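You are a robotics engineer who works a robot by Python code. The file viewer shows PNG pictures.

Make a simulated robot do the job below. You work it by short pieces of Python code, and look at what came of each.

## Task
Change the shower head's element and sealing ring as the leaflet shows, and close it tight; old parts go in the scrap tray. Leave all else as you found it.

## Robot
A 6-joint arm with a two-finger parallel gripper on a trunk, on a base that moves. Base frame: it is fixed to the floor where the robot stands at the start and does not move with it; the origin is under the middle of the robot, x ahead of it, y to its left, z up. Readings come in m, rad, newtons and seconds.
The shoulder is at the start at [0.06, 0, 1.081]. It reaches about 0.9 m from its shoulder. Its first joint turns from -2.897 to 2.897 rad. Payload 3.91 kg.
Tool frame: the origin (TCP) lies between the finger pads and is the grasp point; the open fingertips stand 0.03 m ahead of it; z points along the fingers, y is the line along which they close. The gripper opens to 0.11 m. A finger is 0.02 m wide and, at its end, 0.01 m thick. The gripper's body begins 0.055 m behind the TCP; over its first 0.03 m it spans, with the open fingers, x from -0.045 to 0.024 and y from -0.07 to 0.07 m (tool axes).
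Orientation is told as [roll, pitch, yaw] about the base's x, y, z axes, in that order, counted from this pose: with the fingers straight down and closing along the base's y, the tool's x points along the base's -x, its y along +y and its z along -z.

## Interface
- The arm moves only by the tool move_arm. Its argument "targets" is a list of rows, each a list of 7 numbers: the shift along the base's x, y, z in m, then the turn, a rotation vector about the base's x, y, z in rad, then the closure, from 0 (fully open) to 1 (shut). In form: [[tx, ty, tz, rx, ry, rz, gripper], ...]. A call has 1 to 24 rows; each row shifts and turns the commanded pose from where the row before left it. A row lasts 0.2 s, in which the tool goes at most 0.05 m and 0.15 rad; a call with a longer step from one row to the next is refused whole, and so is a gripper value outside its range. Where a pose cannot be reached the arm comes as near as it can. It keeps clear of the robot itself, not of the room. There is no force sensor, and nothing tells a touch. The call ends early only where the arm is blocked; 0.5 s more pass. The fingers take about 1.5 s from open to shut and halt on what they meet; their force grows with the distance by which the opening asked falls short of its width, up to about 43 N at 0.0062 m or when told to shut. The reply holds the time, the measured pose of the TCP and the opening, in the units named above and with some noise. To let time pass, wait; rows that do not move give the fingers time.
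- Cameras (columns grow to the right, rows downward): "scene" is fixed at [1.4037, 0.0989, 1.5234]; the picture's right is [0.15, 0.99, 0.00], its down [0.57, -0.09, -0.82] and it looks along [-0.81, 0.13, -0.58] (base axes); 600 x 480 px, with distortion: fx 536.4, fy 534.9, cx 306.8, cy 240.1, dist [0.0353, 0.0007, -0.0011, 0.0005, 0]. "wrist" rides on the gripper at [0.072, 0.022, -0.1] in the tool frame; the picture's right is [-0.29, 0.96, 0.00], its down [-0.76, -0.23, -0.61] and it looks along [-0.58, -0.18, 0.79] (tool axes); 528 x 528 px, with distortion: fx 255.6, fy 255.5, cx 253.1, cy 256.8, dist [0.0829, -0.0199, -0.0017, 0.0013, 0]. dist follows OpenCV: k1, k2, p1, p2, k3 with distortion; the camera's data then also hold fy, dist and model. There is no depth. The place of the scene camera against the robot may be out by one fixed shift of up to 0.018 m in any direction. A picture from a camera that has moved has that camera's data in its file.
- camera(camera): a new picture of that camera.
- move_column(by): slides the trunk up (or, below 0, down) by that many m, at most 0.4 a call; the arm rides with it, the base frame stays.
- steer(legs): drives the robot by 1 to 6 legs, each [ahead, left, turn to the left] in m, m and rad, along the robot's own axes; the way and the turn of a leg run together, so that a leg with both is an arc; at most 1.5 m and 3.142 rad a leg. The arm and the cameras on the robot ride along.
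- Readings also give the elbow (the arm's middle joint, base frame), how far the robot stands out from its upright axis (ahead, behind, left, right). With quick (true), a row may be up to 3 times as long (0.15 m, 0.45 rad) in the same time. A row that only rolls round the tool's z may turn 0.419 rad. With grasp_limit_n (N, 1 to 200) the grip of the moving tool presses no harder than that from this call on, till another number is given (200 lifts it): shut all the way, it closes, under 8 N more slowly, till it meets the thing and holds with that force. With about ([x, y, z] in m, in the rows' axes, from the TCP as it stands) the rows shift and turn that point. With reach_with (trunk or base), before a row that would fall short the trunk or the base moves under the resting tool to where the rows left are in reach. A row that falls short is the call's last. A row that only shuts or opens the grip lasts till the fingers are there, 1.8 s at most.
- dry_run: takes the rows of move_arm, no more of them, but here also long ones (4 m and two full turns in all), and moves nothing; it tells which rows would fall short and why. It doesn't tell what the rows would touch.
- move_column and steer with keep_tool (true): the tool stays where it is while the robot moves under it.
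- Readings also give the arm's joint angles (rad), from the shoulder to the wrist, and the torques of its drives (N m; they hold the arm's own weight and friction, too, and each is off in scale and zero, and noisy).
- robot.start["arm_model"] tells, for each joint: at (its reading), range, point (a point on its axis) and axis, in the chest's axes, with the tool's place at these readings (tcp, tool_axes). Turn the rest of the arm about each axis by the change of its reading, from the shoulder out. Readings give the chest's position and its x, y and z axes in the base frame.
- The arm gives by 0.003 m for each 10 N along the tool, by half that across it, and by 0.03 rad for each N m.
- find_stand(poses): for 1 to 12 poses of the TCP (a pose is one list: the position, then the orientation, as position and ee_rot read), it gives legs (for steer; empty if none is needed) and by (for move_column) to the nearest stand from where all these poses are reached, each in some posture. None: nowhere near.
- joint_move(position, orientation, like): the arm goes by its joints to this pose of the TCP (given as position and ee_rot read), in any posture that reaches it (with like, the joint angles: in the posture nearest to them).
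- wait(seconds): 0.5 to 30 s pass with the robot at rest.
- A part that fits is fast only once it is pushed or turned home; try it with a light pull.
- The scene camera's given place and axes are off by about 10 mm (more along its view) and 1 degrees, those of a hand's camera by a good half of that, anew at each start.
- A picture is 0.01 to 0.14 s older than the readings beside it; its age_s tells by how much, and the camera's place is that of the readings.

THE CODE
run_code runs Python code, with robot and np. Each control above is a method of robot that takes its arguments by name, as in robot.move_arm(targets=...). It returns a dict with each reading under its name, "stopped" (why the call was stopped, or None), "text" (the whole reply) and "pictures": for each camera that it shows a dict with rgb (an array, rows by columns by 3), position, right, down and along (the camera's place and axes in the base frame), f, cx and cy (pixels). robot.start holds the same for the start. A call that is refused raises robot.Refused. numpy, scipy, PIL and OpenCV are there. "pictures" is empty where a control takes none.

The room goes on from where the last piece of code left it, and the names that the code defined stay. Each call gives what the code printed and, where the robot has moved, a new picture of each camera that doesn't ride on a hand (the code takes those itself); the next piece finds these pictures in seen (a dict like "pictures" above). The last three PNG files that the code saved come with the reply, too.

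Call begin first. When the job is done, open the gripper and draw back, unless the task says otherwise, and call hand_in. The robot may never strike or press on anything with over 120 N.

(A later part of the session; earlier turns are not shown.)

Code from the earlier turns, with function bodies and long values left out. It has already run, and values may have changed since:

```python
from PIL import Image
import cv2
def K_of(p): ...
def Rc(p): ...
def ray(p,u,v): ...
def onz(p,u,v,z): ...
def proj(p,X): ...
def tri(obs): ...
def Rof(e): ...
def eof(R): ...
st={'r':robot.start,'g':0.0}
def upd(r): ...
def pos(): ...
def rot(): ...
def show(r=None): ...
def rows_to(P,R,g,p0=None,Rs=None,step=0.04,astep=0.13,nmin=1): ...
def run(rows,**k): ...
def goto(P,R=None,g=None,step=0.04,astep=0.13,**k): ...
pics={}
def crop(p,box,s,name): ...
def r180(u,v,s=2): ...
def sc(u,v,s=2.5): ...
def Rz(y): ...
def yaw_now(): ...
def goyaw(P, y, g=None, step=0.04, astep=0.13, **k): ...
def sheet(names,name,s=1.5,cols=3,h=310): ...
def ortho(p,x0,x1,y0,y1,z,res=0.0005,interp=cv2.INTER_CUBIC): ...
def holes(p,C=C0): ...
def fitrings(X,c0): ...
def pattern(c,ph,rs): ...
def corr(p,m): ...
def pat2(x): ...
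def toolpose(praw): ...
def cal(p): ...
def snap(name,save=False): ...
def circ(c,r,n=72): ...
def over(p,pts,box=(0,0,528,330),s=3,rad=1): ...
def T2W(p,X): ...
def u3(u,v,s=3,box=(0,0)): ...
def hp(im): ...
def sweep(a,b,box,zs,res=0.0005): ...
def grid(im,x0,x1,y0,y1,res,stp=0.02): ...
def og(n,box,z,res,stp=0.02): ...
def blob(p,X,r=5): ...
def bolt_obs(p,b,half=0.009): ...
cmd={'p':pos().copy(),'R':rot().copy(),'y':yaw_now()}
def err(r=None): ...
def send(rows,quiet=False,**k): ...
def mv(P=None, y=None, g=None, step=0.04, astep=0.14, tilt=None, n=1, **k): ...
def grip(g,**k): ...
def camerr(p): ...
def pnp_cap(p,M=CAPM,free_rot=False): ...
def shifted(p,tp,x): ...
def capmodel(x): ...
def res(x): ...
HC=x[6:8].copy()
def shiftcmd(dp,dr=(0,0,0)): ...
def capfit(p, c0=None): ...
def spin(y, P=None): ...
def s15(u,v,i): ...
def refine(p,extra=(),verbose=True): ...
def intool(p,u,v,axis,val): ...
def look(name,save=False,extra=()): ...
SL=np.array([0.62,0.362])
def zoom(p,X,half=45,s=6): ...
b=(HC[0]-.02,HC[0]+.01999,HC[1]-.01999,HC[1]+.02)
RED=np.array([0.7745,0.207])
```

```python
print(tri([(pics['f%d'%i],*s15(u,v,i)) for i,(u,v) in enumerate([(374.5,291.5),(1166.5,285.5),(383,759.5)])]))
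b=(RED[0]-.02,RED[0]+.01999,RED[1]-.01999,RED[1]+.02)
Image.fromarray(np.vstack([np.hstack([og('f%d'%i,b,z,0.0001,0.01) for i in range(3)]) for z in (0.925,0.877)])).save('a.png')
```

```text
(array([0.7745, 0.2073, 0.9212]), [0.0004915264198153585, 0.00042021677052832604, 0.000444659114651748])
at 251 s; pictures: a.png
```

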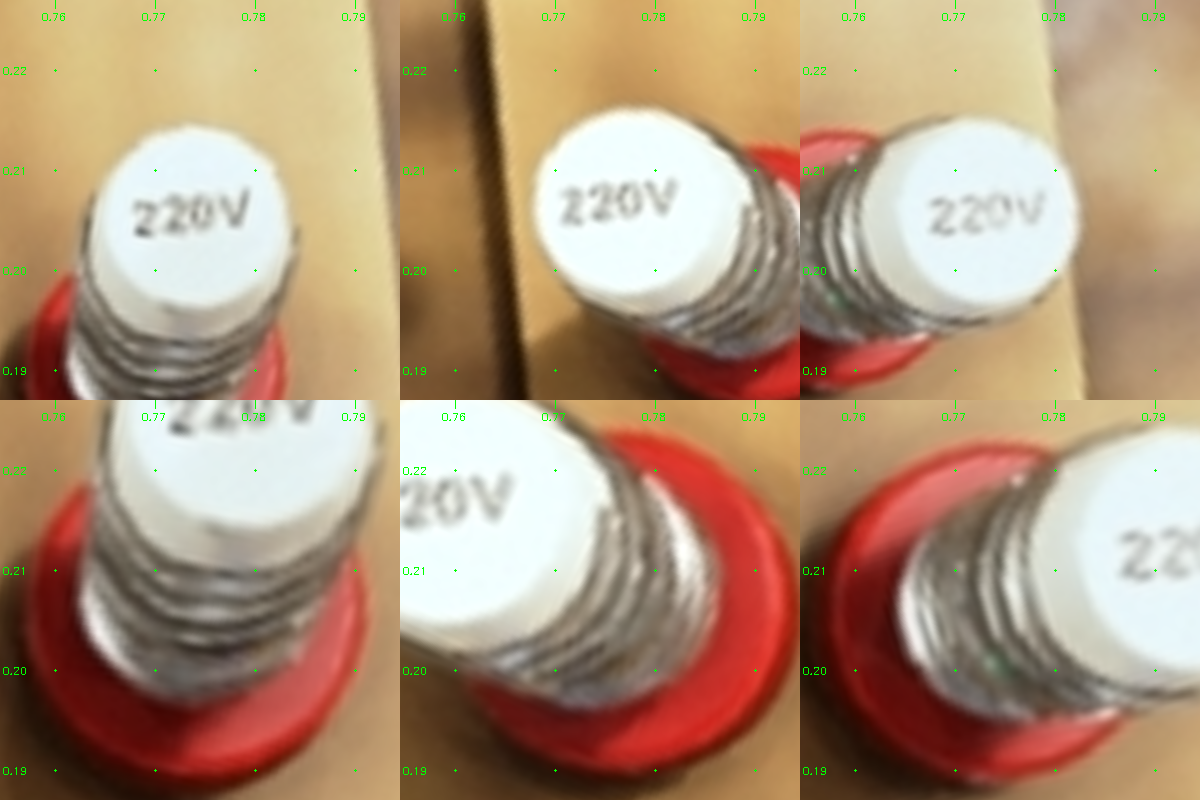

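```python
shiftcmd([-0.0012,-0.0008,0.0003])
mv([*RED,1.07],1.0); mv([*HC,1.07],1.676,g=0.5); mv([*HC,1.03],step=0.02); p=look('e3')
mv([*HC,0.999],step=0.012); p=look('e4')
```

```text
t 253.0 cmd [0.7745 0.207  1.07  ] y 1.000 err mm [-0.5 -1.6 -1.3] mrad [ 4.  0. -3.] w 0.0822 tq [-0.14, -12.83, 0.37, -7.09, 0.01, 0.0, -0.06]
t 254.6 cmd [0.6048 0.1986 1.07  ] y 1.676 err mm [ 0.4 -1.7  0.6] mrad [1. 2. 1.] w 0.0555 tq [0.61, -9.6, 0.31, -7.07, 0.11, 0.11, -0.15]
t 255.7 cmd [0.6048 0.1986 1.03  ] y 1.676 err mm [-1.3 -0.5 -2.4] mrad [1. 4. 1.] w 0.0555 tq [-0.25, -10.43, 0.32, -6.44, 0.02, 0.13, -0.09]
   true-cmd [-1.5 -0.7 -2.4  3.2  2.8 -0.1] tp [0.6033 0.1979 1.0276]
t 256.6 cmd [0.6048 0.1986 0.999 ] y 1.676 err mm [ 0.3 -1.  -1.3] mrad [1. 4. 0.] w 0.0555 tq [0.32, -11.71, 0.26, -6.0, 0.04, 0.11, -0.15]
   true-cmd [-0.1 -0.6 -1.7  2.   4.2  0.3] tp [0.6046 0.198  0.9973]
at 257 s; pictures: scene
```

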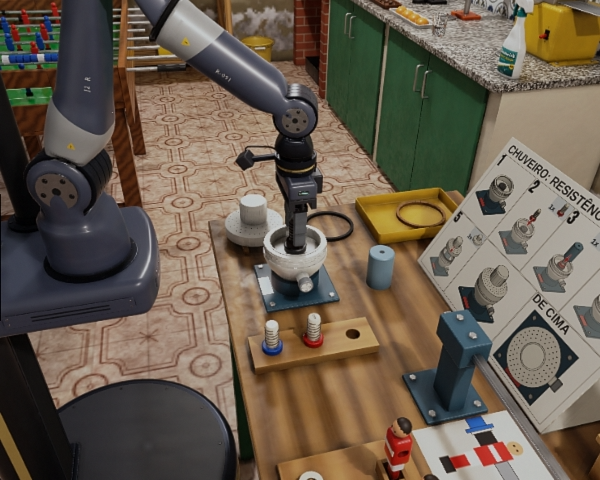

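```python
shiftcmd([-0.0002,-0.0006,-0.001]); mv([*HC,0.999]); grip(1.0); p=look('e5')
for dz in (0.002,0.004,0.006,0.008,0.010):
    mv([*HC,0.999+dz])
    if err()[2]<-0.0075: break
p=look('e6'); sheet(['e5','e6'],'a',cols=2)
```

```text
t 257.4 cmd [0.6048 0.1986 0.999 ] y 1.676 err mm [ 0.4 -0.8  0. ] mrad [1. 4. 0.] w 0.0555 tq [0.44, -11.61, 0.28, -5.99, 0.08, 0.08, -0.14]
t 258.4 cmd [0.6048 0.1986 0.999 ] y 1.676 err mm [ 0.  -0.4  0.2] mrad [0. 0. 1.] w 0.0197 tq [-0.53, -11.2, 0.3, -4.9, 0.18, 0.23, -0.07]
   true-cmd [-0.1  0.6 -0.4  0.5  0.8 -0.6] tp [0.6047 0.1992 0.9986]
t 258.9 cmd [0.6048 0.1986 1.001 ] y 1.676 err mm [ 1.3 -0.3 -1.1] mrad [0. 0. 0.] w 0.0197 tq [-0.62, -11.45, 0.16, -6.11, 0.35, 0.17, -0.14]
t 259.5 cmd [0.6048 0.1986 1.003 ] y 1.676 err mm [ 0.9 -0.6  0.7] mrad [ 1.  0. -0.] w 0.0197 tq [-0.32, -11.82, 0.33, -5.69, 0.34, 0.41, -0.16]
t 260.1 cmd [0.6048 0.1986 1.005 ] y 1.676 err mm [0.6 0.7 0.1] mrad [-0.  2. -0.] w 0.0197 tq [0.11, -11.73, 0.31, -6.11, 0.36, 0.15, -0.16]
t 260.7 cmd [0.6048 0.1986 1.007 ] y 1.676 err mm [ 0.  -0.4  0.3] mrad [0. 0. 0.] w 0.0197 tq [-0.58, -11.65, 0.27, -5.91, 0.3, 0.16, -0.07]
t 261.2 cmd [0.6048 0.1986 1.009 ] y 1.676 err mm [-0.6  0.3  1.1] mrad [-0.  2.  1.] w 0.0197 tq [0.73, -11.29, 0.21, -6.19, 0.1, 0.06, -0.14]
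   true-cmd [-1.4  0.5 -0.5 -0.3  3.6  0.8] tp [0.6033 0.1991 1.0085]
at 261 s; pictures: scene, a.png
```

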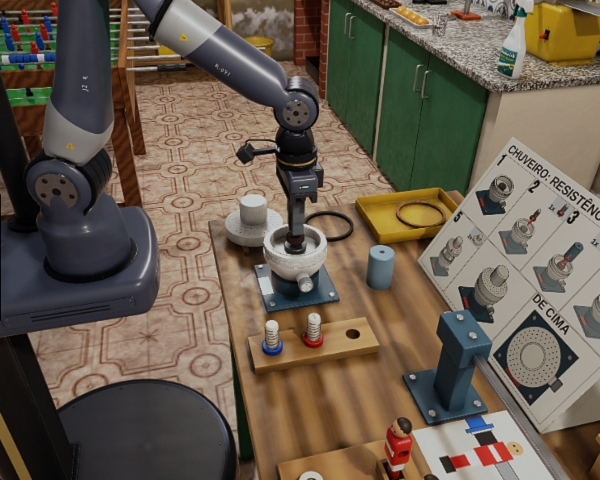

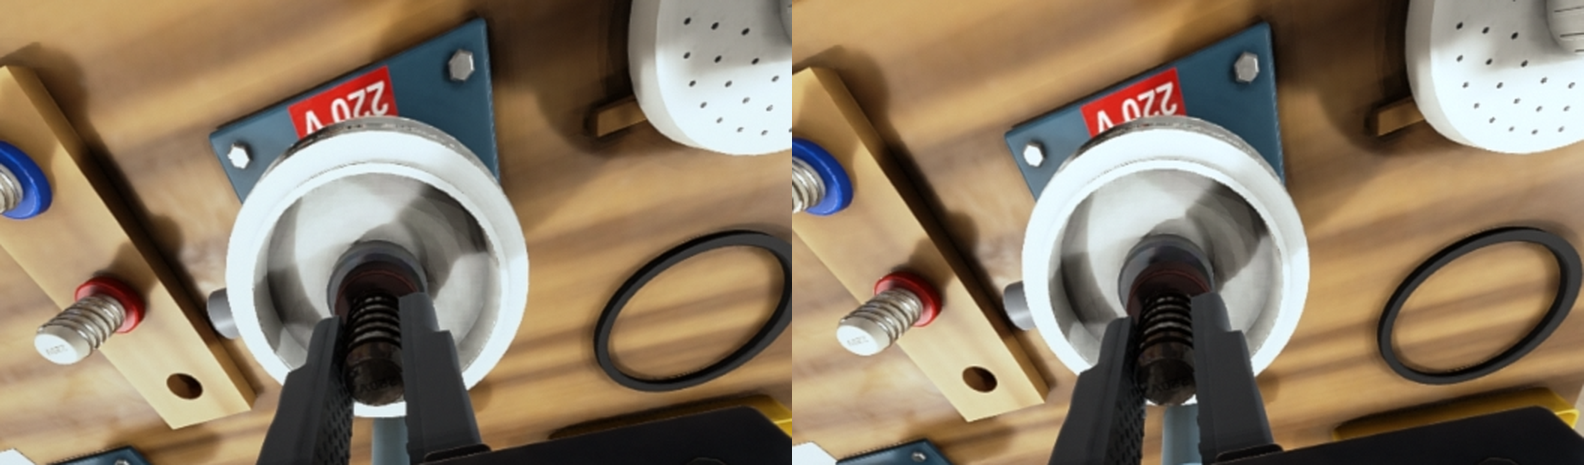

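```python
mv([*HC,1.03],step=0.006); mv([*HC,1.075],step=0.015)
p=look('e7')
s_=robot.camera(camera='scene')['pictures']['scene']; pics['sc_old']=s_; crop(s_,(260,170,330,280),10,'b')
Image.fromarray(over(p,[],(190,100,310,280),7)).save('a.png')
```

```text
t 262.3 cmd [0.6048 0.1986 1.03  ] y 1.676 err mm [0.8 0.3 0.7] mrad [-0.  4. -0.] w 0.0197 tq [0.21, -10.7, 0.3, -6.5, 0.07, 0.06, -0.13]
t 263.5 cmd [0.6048 0.1986 1.075 ] y 1.676 err mm [1.  0.5 0.6] mrad [-0.  4. -0.] w 0.0197 tq [0.3, -10.26, 0.25, -6.7, 0.0, 0.1, -0.14]
   true-cmd [ 0.6  0.9 -0.  -0.   2.6 -0.2] tp [0.6054 0.1995 1.075 ]
at 263 s; pictures: scene, b.png, a.png
```

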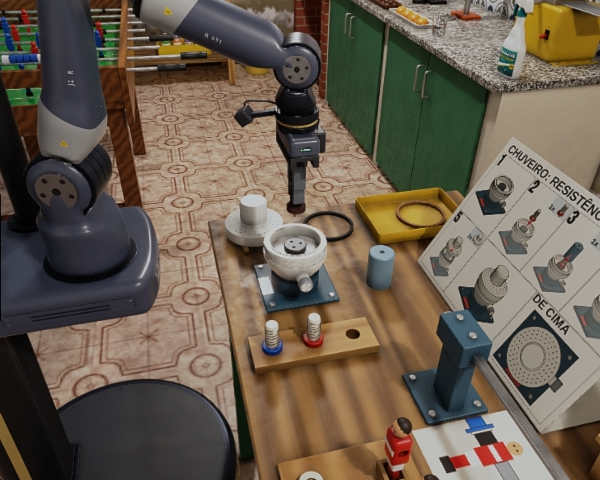

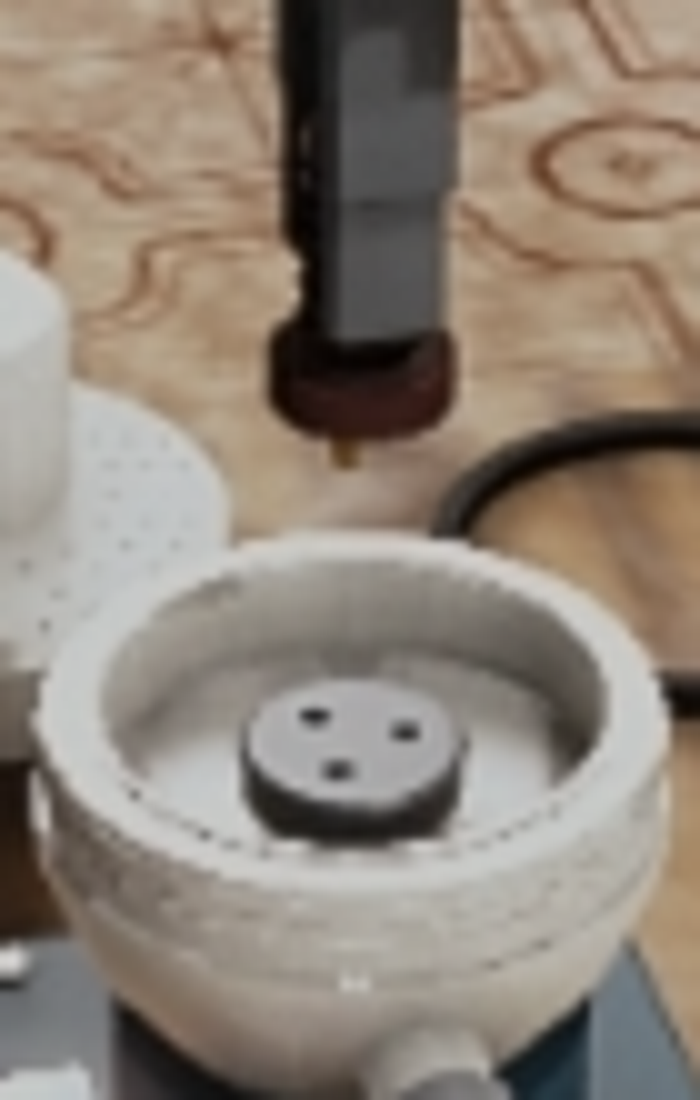

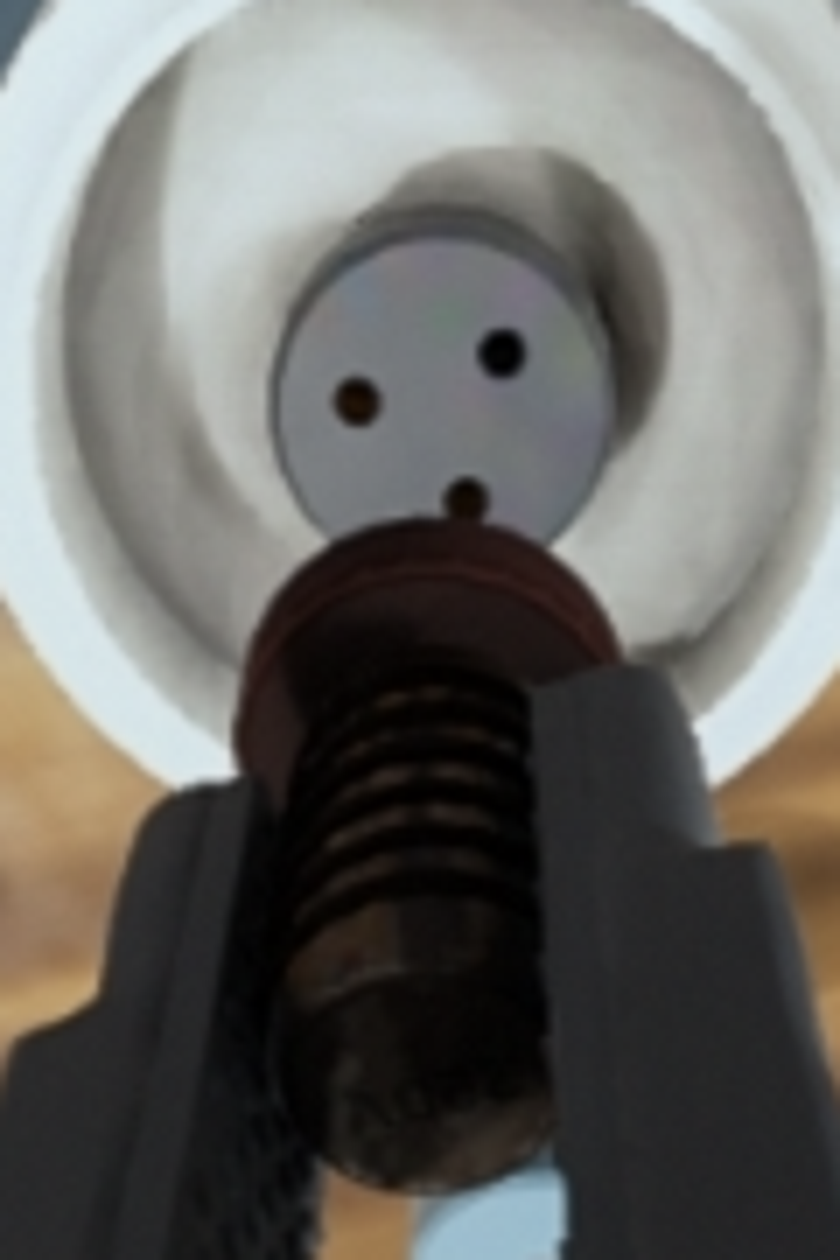

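```python
mv([0.46,0.38,1.06])
PT=[0.404,0.495]
t=robot.dry_run(targets=[list(map(float,np.r_[np.array([*PT,0.97])-cmd['p'],0,0,0,1])),[0,0,-0.055,0,0,0,1]])['text']; print(t)
if not t.startswith('every'): PT=[0.412,0.436]
mv([*PT,0.98],step=0.025); mv([*PT,0.935],step=0.015); p=snap('e8',True)
```

```text
t 265.7 cmd [0.46 0.38 1.06] y 1.676 err mm [-1.  -2.3  0.7] mrad [-0.  2. -0.] w 0.0197 tq [0.3, -18.66, 0.25, -7.28, 0.12, 0.01, -0.16]
every row is in reach
t 267.6 cmd [0.404 0.495 0.98 ] y 1.676 err mm [-1.   1.8  0.6] mrad [-0.  2. -0.] w 0.0197 tq [0.04, -23.99, 0.26, -7.65, 0.13, -0.03, -0.15]
t 268.7 cmd [0.404 0.495 0.935] y 1.676 err mm [ 2.4 -0.6 -1.1] mrad [-0.  2. -0.] w 0.0197 tq [-0.48, -23.59, 0.18, -7.63, 0.05, -0.02, -0.07]
at 269 s; pictures: scene, e8.png
```

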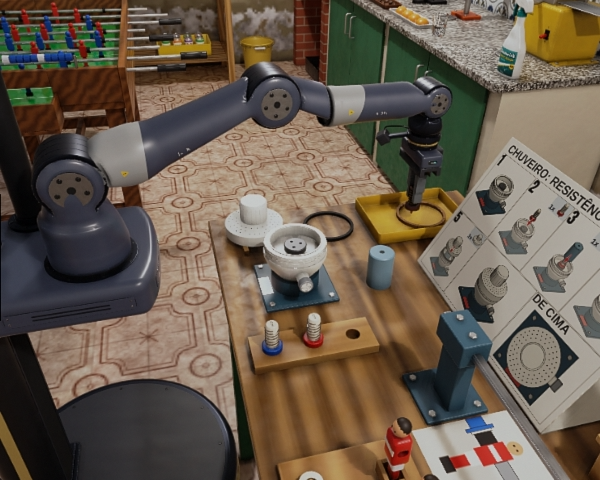

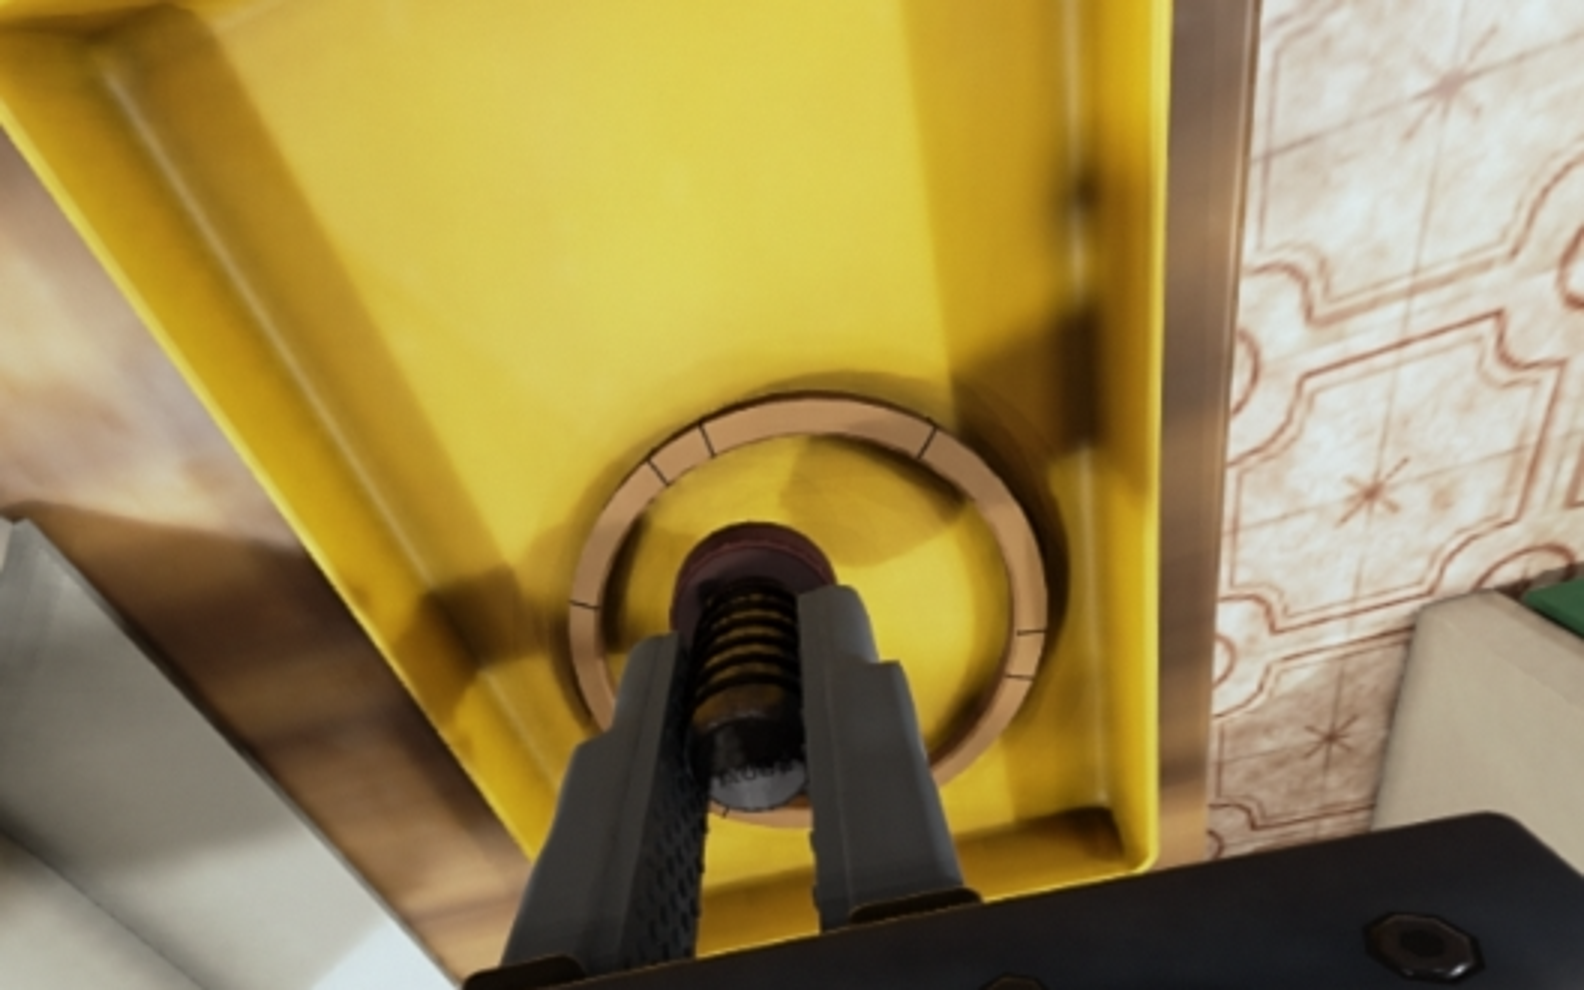

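```python
for z in np.arange(0.925,0.900,-0.002):
    mv([*PT,z])
    if err()[2]>0.0025 and st['r']['joint torques'][1]>-22: break
print(st['r']['position'])
```

```text
t 269.3 cmd [0.404 0.495 0.925] y 1.676 err mm [1.2 1.6 0.6] mrad [-0.  2. -0.] w 0.0197 tq [-0.17, -24.45, 0.25, -7.52, 0.04, -0.02, -0.07]
t 269.6 cmd [0.404 0.495 0.923] y 1.676 err mm [1.3 0.2 0.9] mrad [-3.  1. -3.] w 0.0197 tq [-0.06, -24.29, 0.33, -7.85, 0.02, -0.01, -0.09]
t 270.1 cmd [0.404 0.495 0.921] y 1.676 err mm [ 1.2 -0.7  1.7] mrad [-2.  1. -3.] w 0.0197 tq [0.08, -23.79, 0.23, -7.57, 0.04, -0.02, -0.13]
t 270.7 cmd [0.404 0.495 0.919] y 1.676 err mm [ 1.  -0.6  0.5] mrad [-2.  1. -3.] w 0.0197 tq [0.11, -23.83, 0.19, -7.39, 0.03, -0.03, -0.11]
t 271.2 cmd [0.404 0.495 0.917] y 1.676 err mm [ 0.1 -0.2  0.3] mrad [-2.  1. -3.] w 0.0197 tq [0.12, -24.01, 0.15, -7.62, 0.05, -0.03, -0.11]
t 271.8 cmd [0.404 0.495 0.915] y 1.676 err mm [-0.3 -1.   1.4] mrad [-2.  1. -3.] w 0.0197 tq [-0.14, -23.68, 0.17, -7.85, 0.05, -0.02, -0.09]
t 272.2 cmd [0.404 0.495 0.913] y 1.676 err mm [-0.4 -1.1  3.2] mrad [2. 2. 0.] w 0.0197 tq [0.24, -21.48, 0.38, -6.56, -0.03, -0.07, -0.11]
[0.4036, 0.4939, 0.9162]
at 272 s; pictures: scene
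```

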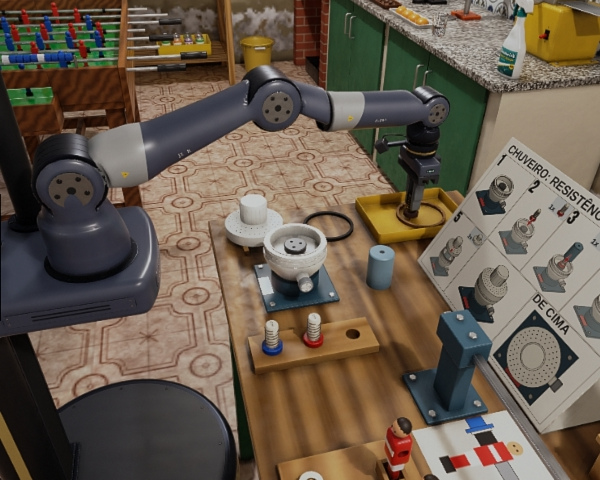

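```python
mv([*PT,0.9147]); send([[0,0,0,0,0,0,0.79]]); robot.wait(seconds=0.5); send([[0,0,0,0,0,0,0.6]]); robot.wait(seconds=0.5)
p=snap('e9'); mv([*PT,1.0],step=0.015); p=snap('e10'); sheet(['e9','e10'],'a',cols=2)
```

```text
t 272.6 cmd [0.404  0.495  0.9147] y 1.676 err mm [0.6 0.8 1.3] mrad [-2.  3. -1.] w 0.0197 tq [-0.29, -22.57, 0.24, -7.1, 0.06, -0.27, -0.11]
t 273.4 cmd [0.404  0.495  0.9147] y 1.676 err mm [-0.7  1.6  0.4] mrad [-2.  1. -1.] w 0.0227 tq [0.19, -24.23, 0.21, -7.32, 0.07, -0.03, -0.14]
t 274.7 cmd [0.404  0.495  0.9147] y 1.676 err mm [-0.6  1.5  0.6] mrad [-2.  1. -1.] w 0.0437 tq [0.03, -23.57, 0.26, -7.64, 0.04, 0.04, -0.12]
t 276.8 cmd [0.404 0.495 1.   ] y 1.676 err mm [1.7 1.6 0.7] mrad [-2.  1. -1.] w 0.0437 tq [-0.41, -23.35, 0.11, -7.94, 0.05, 0.09, -0.07]
at 277 s; pictures: scene, a.png
```

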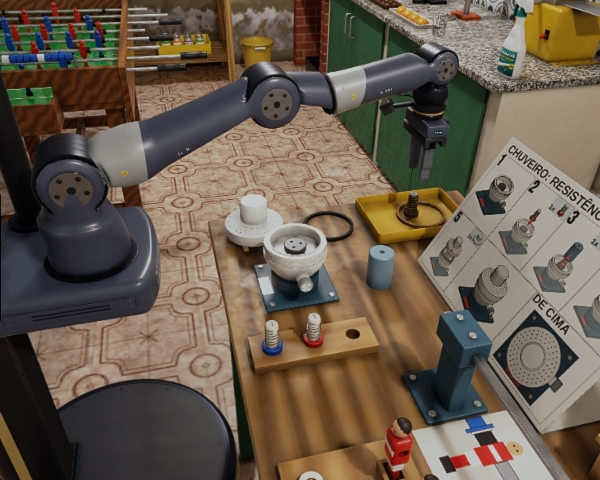

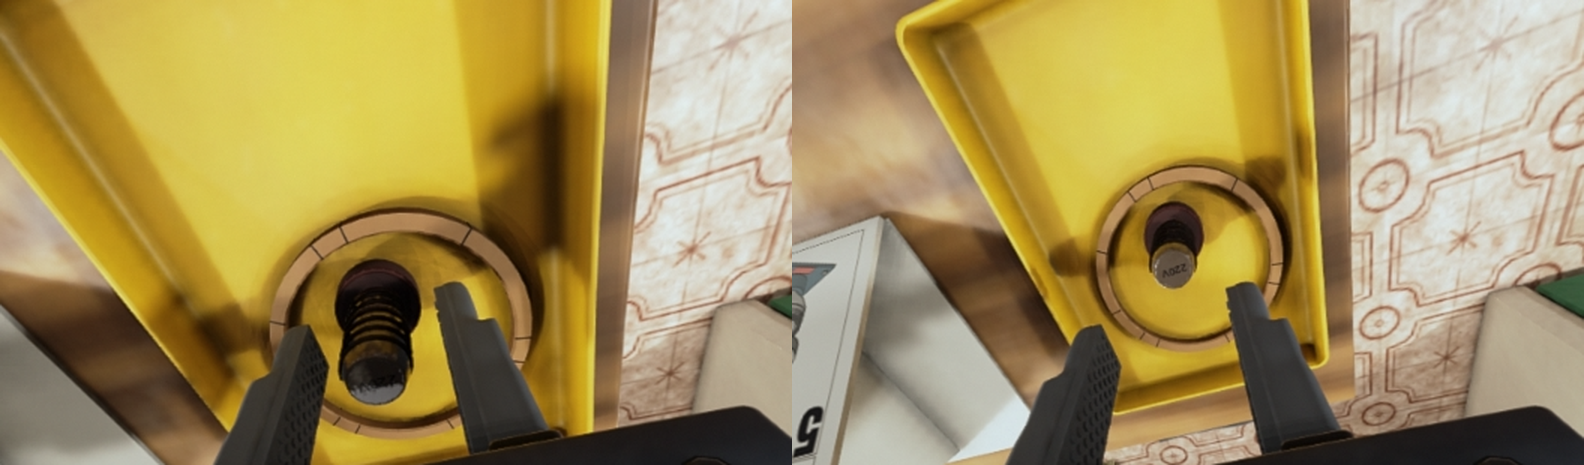

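```python
mv([0.46,0.38,1.06],g=0.3); mv([*HC,1.06]); 
for i,y in enumerate([1.676,2.9,0.4]):
    mv([*HC,1.01],y); p=look('j%d'%i)
b=(HC[0]-.025,HC[0]+.02499,HC[1]-.02499,HC[1]+.025)
Image.fromarray(np.vstack([np.hstack([og('j%d'%i,b,z,0.0001,0.01) for i in range(3)]) for z in (0.948,)])).save('a.png')
```

```text
t 278.1 cmd [0.46 0.38 1.06] y 1.676 err mm [ 3.7 -0.7 -0.5] mrad [-0.  1. -1.] w 0.0765 tq [0.3, -18.11, 0.3, -7.58, -0.06, 0.11, -0.14]
t 280.4 cmd [0.6048 0.1986 1.06  ] y 1.676 err mm [-1.6 -0.8 -0.6] mrad [-3.  1. -1.] w 0.0765 tq [-0.38, -10.01, 0.36, -6.85, 0.01, -0.03, -0.07]
t 281.2 cmd [0.6048 0.1986 1.01  ] y 1.676 err mm [ 1.1 -0.7 -1. ] mrad [-3.  1. -1.] w 0.0765 tq [0.51, -11.44, 0.36, -5.82, 0.02, -0.05, -0.17]
   true-cmd [ 0.5 -0.1 -1.8 -3.8  1.7 -0.7] tp [0.6053 0.1985 1.0082]
t 283.4 cmd [0.6048 0.1986 1.01  ] y 2.900 err mm [-0.2  1.2 -0.8] mrad [-6. -7.  3.] w 0.0765 tq [0.03, -10.98, 0.39, -6.01, -0.01, 0.06, -0.07]
   true-cmd [-0.9  1.2 -0.7 -4.9 -6.4  3.4] tp [0.6039 0.1998 1.0093]
t 287.5 cmd [0.6048 0.1986 1.01  ] y 0.400 err mm [ 0.2  1.5 -0.1] mrad [-1. -0.  0.] w 0.0765 tq [0.05, -11.52, 0.29, -5.95, 0.04, 0.03, -0.15]
   true-cmd [ 0.1  0.9  0.5  0.2  0.3 -1.8] tp [0.6049 0.1995 1.0105]
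at 287 s; pictures: scene, a.png
```

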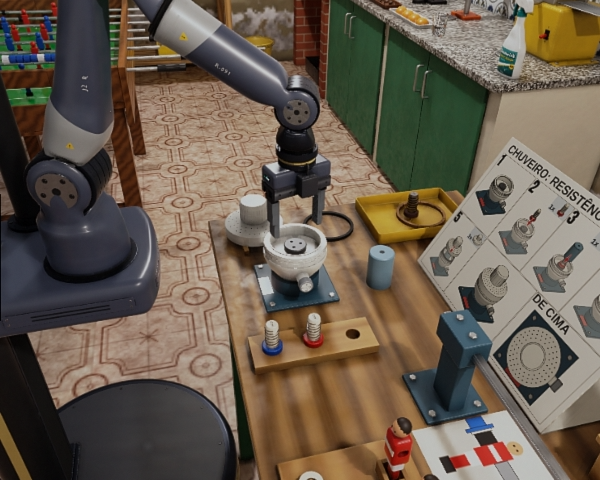

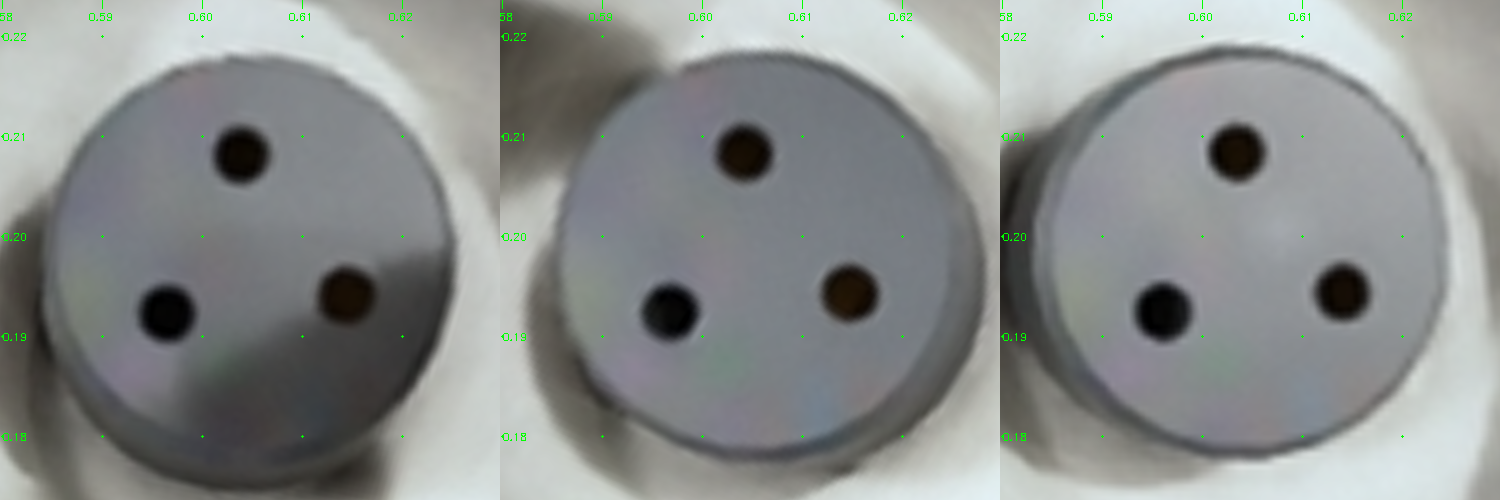

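```python
SOCK=np.array([[0.6039,0.2083,0.948],[0.6144,0.1943,0.948],[0.5964,0.1924,0.948]])
RED=np.array([0.7745,0.2073])
mv([*HC,1.05],1.0,g=0.55); mv([*RED,1.04],1.676); mv([*RED,0.96],step=0.025); p=look('q0')
mv([*RED,0.919],step=0.012); p=look('q1')
def elem(p,c,top):  # model circles of an element with axis c and top height
    return [circ([*c,top],0.0095,40),circ([*c,top-0.046],0.0168,50)]
Image.fromarray(np.hstack([over(pics['e4'],elem(p,HC,1.002),(190,130,320,290),6),over(p,elem(p,RED,0.922),(190,130,320,290),6)])).save('a.png')
```

```text
t 288.9 cmd [0.6048 0.1986 1.05  ] y 1.000 err mm [ 1.8  2.7 -0.2] mrad [ 3. -1.  6.] w 0.0495 tq [0.32, -10.2, 0.3, -6.73, 0.01, 0.1, -0.06]
t 290.9 cmd [0.7745 0.2073 1.04  ] y 1.676 err mm [-1.8  1.1  3. ] mrad [-5. -1. -2.] w 0.0495 tq [-0.22, -13.9, 0.32, -6.56, -0.03, -0.01, -0.07]
t 292.1 cmd [0.7745 0.2073 0.96  ] y 1.676 err mm [1.5 0.5 2.9] mrad [-5. -1. -2.] w 0.0495 tq [0.32, -15.14, 0.18, -5.57, 0.0, -0.01, -0.14]
   true-cmd [ 1.9  0.8  1.5 -5.3 -2.4  1.3] tp [0.7764 0.2081 0.9615]
t 293.3 cmd [0.7745 0.2073 0.919 ] y 1.676 err mm [ 2.3 -0.5  0.9] mrad [-5. -1. -2.] w 0.0495 tq [0.18, -14.73, 0.26, -4.94, 0.0, -0.04, -0.13]
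   true-cmd [ 0.9  0.  -0.8 -3.3  1.5  0.7] tp [0.7754 0.2073 0.9182]
at 293 s; pictures: scene, a.png
```

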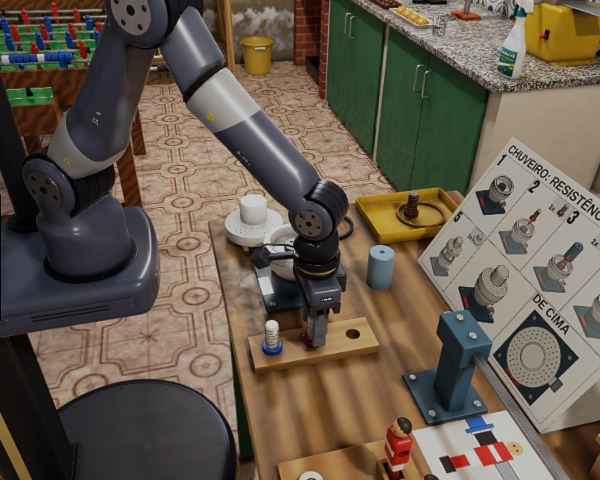

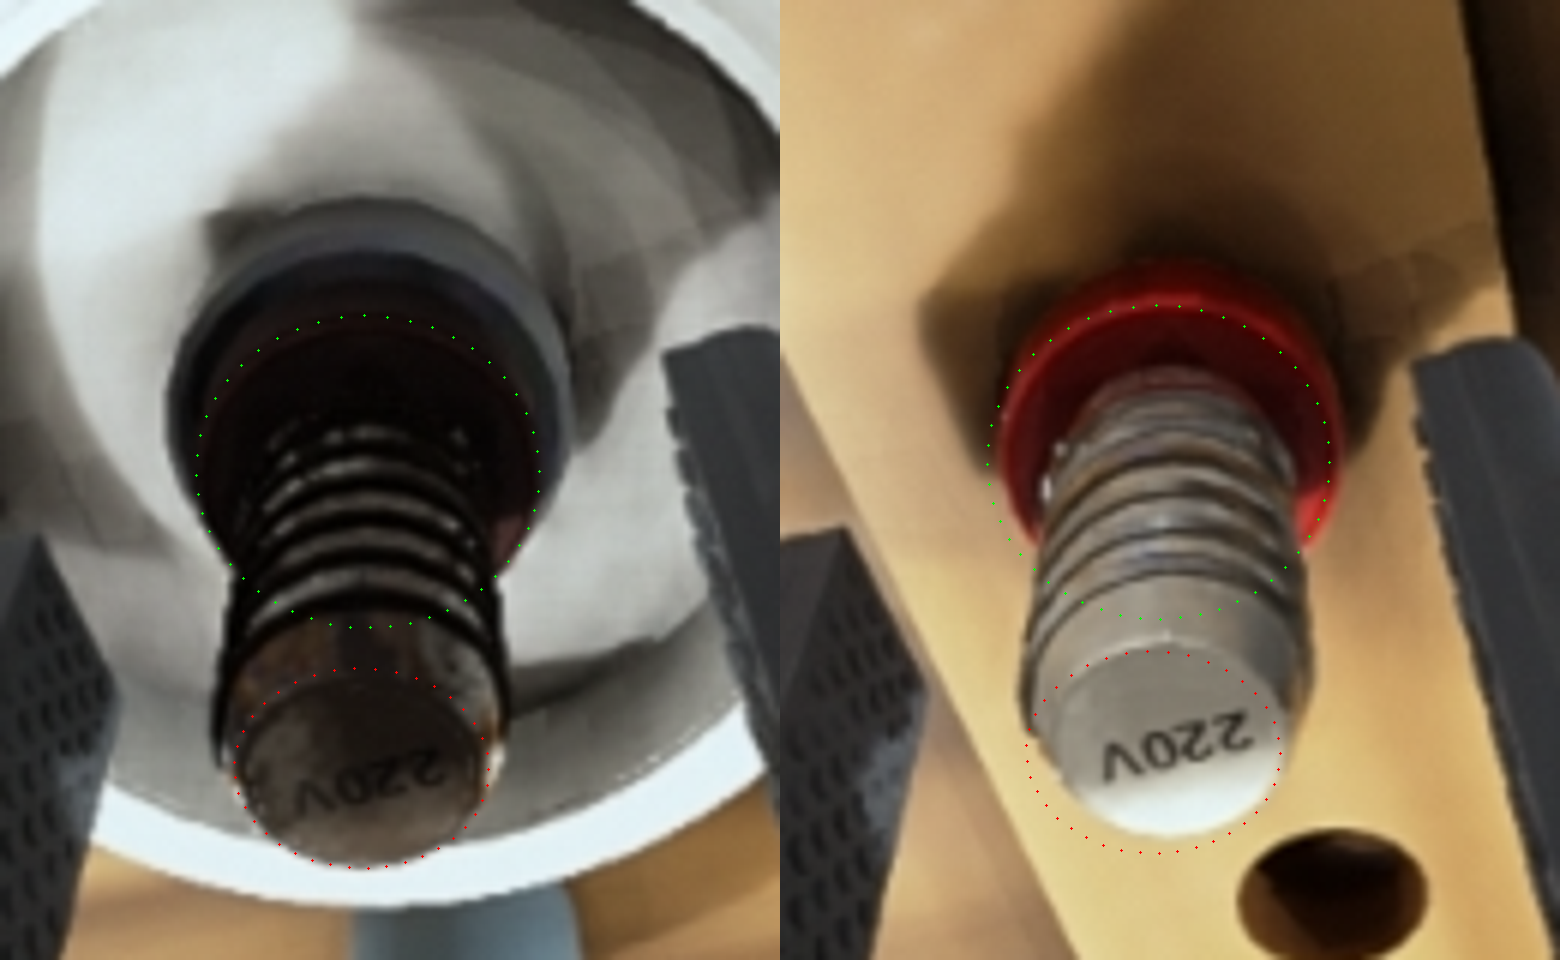

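```python
bx=(190,130)
print('old top in tool',intool(pics['e4'],*u3(366,774,6,bx),2,-(1.002-pics['e4']['tp'][2])))
for zt in (0.920,0.921,0.922):
    print(zt,'new top in tool',intool(p,*u3(1171-780,740,6,bx),2,-(zt-p['tp'][2])), onz(p,*u3(1171-780,740,6,bx),zt))
def red_edge(p,box=(200,140,310,260),s=4):
    im=cv2.resize(p['rgb'][box[1]:box[3],box[0]:box[2]],None,fx=s,fy=s,interpolation=cv2.INTER_CUBIC).astype(float)
    return im
Image.fromarray(over(pics['q0'],elem(p,RED,0.921),(190,110,320,250),6)).save('a.png')
```

```text
old top in tool [-0.0008  0.0001 -0.0047]
0.92 new top in tool [-0.0004  0.0022 -0.0018] [0.7732 0.2075 0.92  ]
0.921 new top in tool [ 0.0003  0.0024 -0.0028] [0.773  0.2067 0.921 ]
0.922 new top in tool [ 0.0011  0.0026 -0.0038] [0.7729 0.206  0.922 ]
at 293 s; pictures: a.png
```

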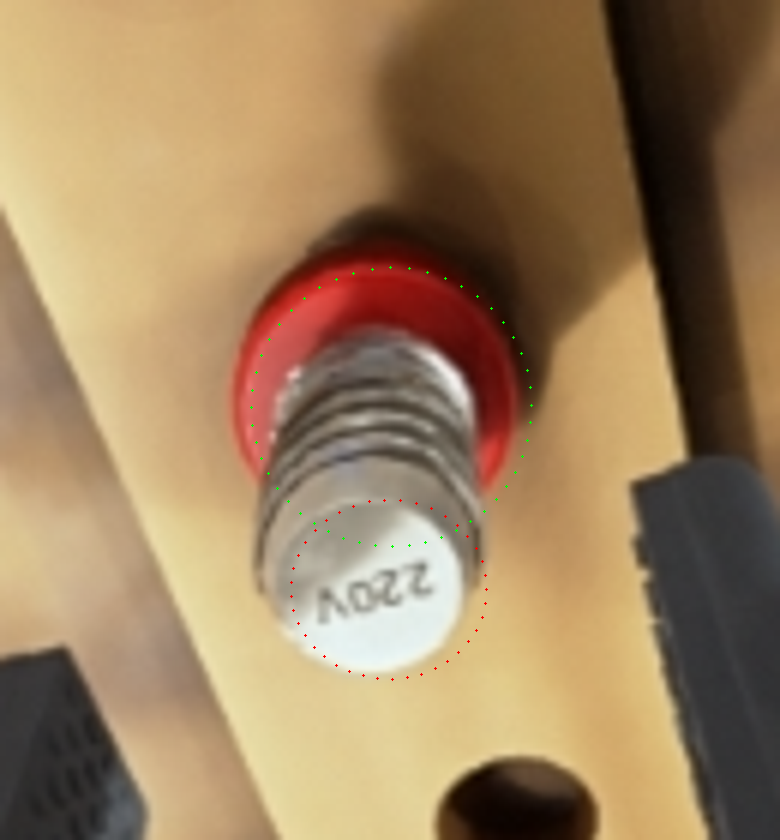

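```python
shiftcmd([0.0018,0.0002,0.0005]); mv([*RED,0.918]); p=look('q2')
def toolcirc(p,z,r,c=(0,0),n=50): return T2W(p,circ([c[0],c[1],z],r,n))
a=over(p,[toolcirc(p,-0.003,0.0095),toolcirc(p,0.043,0.0168)],(190,130,320,290),6)
Image.fromarray(a).save('a.png')
```

```text
t 293.9 cmd [0.7745 0.2073 0.918 ] y 1.676 err mm [-0.1  0.3  0.5] mrad [-5. -1. -2.] w 0.0495 tq [-0.01, -15.37, 0.2, -5.43, 0.04, 0.12, -0.11]
   true-cmd [-1.1  0.4  0.5 -4.2 -1.8  1.1] tp [0.7734 0.2077 0.9185]
at 294 s; pictures: scene, a.png
```

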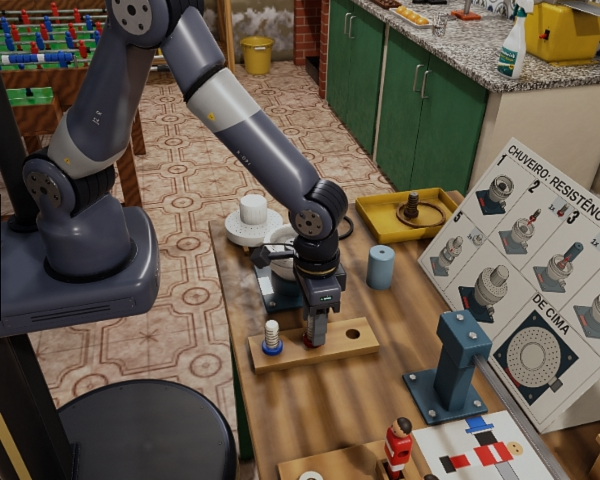

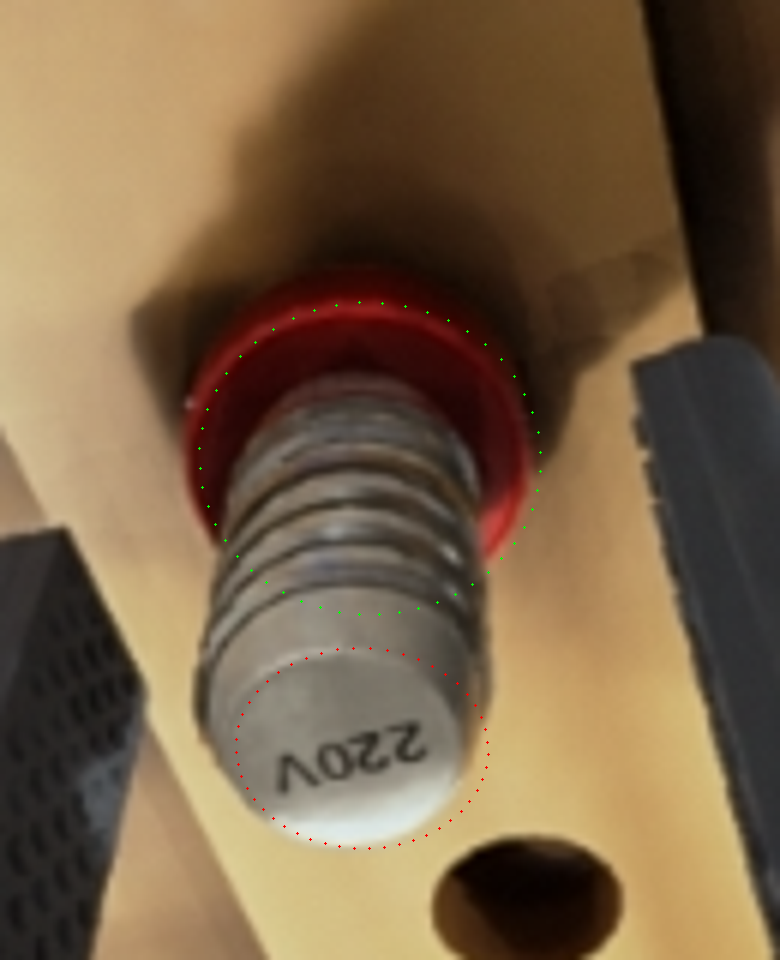

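```python
grip(1.0,grasp_limit_n=7); grip(1.0,grasp_limit_n=200); p=look('q3')
mv([*RED,0.94],step=0.006); mv([*RED,1.06],step=0.03); 
mv([*HC,1.075],step=0.03); p=look('q4')
s_=robot.camera(camera='scene')['pictures']['scene']; pics['sc_new']=s_
a=np.hstack([over(pics[n],[toolcirc(pics[n],-0.003,0.0095),toolcirc(pics[n],0.043,0.0168)],(190,100,310,290),5) for n in ('e7','q3','q4')])
Image.fromarray(a).save('a.png')
Image.fromarray(np.hstack([over(pics[n],[],(270,170,325,270),10) for n in ('sc_old','sc_new')])).save('b.png')
```

```text
t 296.3 cmd [0.7745 0.2073 0.918 ] y 1.676 err mm [ 0.4 -0.1  0.3] mrad [-5. -1. -0.] w 0.0207 tq [-0.57, -15.36, 0.28, -6.12, 0.08, -0.13, -0.06]
t 296.8 cmd [0.7745 0.2073 0.918 ] y 1.676 err mm [0.2 0.1 0.3] mrad [-8. -1.  1.] w 0.0197 tq [-1.46, -15.88, 0.24, -6.12, 0.55, -0.03, -0.12]
   true-cmd [-0.9 -0.2  0.8 -7.4 -1.4  2.1] tp [0.7736 0.2071 0.9188]
t 297.9 cmd [0.7745 0.2073 0.94  ] y 1.676 err mm [-0.3  0.3  2. ] mrad [-7. -1.  1.] w 0.0197 tq [0.48, -14.48, 0.21, -5.72, 0.0, 0.1, -0.13]
t 299.4 cmd [0.7745 0.2073 1.06  ] y 1.676 err mm [-1.7  0.9 -0.4] mrad [-7. -1.  1.] w 0.0197 tq [-0.04, -13.22, 0.24, -6.85, -0.01, -0.02, -0.07]
t 301.0 cmd [0.6048 0.1986 1.075 ] y 1.676 err mm [-4.5 -0.6  1.7] mrad [-7. -1.  1.] w 0.0197 tq [0.27, -10.37, 0.32, -7.18, 0.1, 0.14, -0.15]
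   true-cmd [-4.4 -0.1  1.6 -7.1 -1.7  0.8] tp [0.6004 0.1985 1.0766]
at 301 s; pictures: scene, a.png, b.png
```

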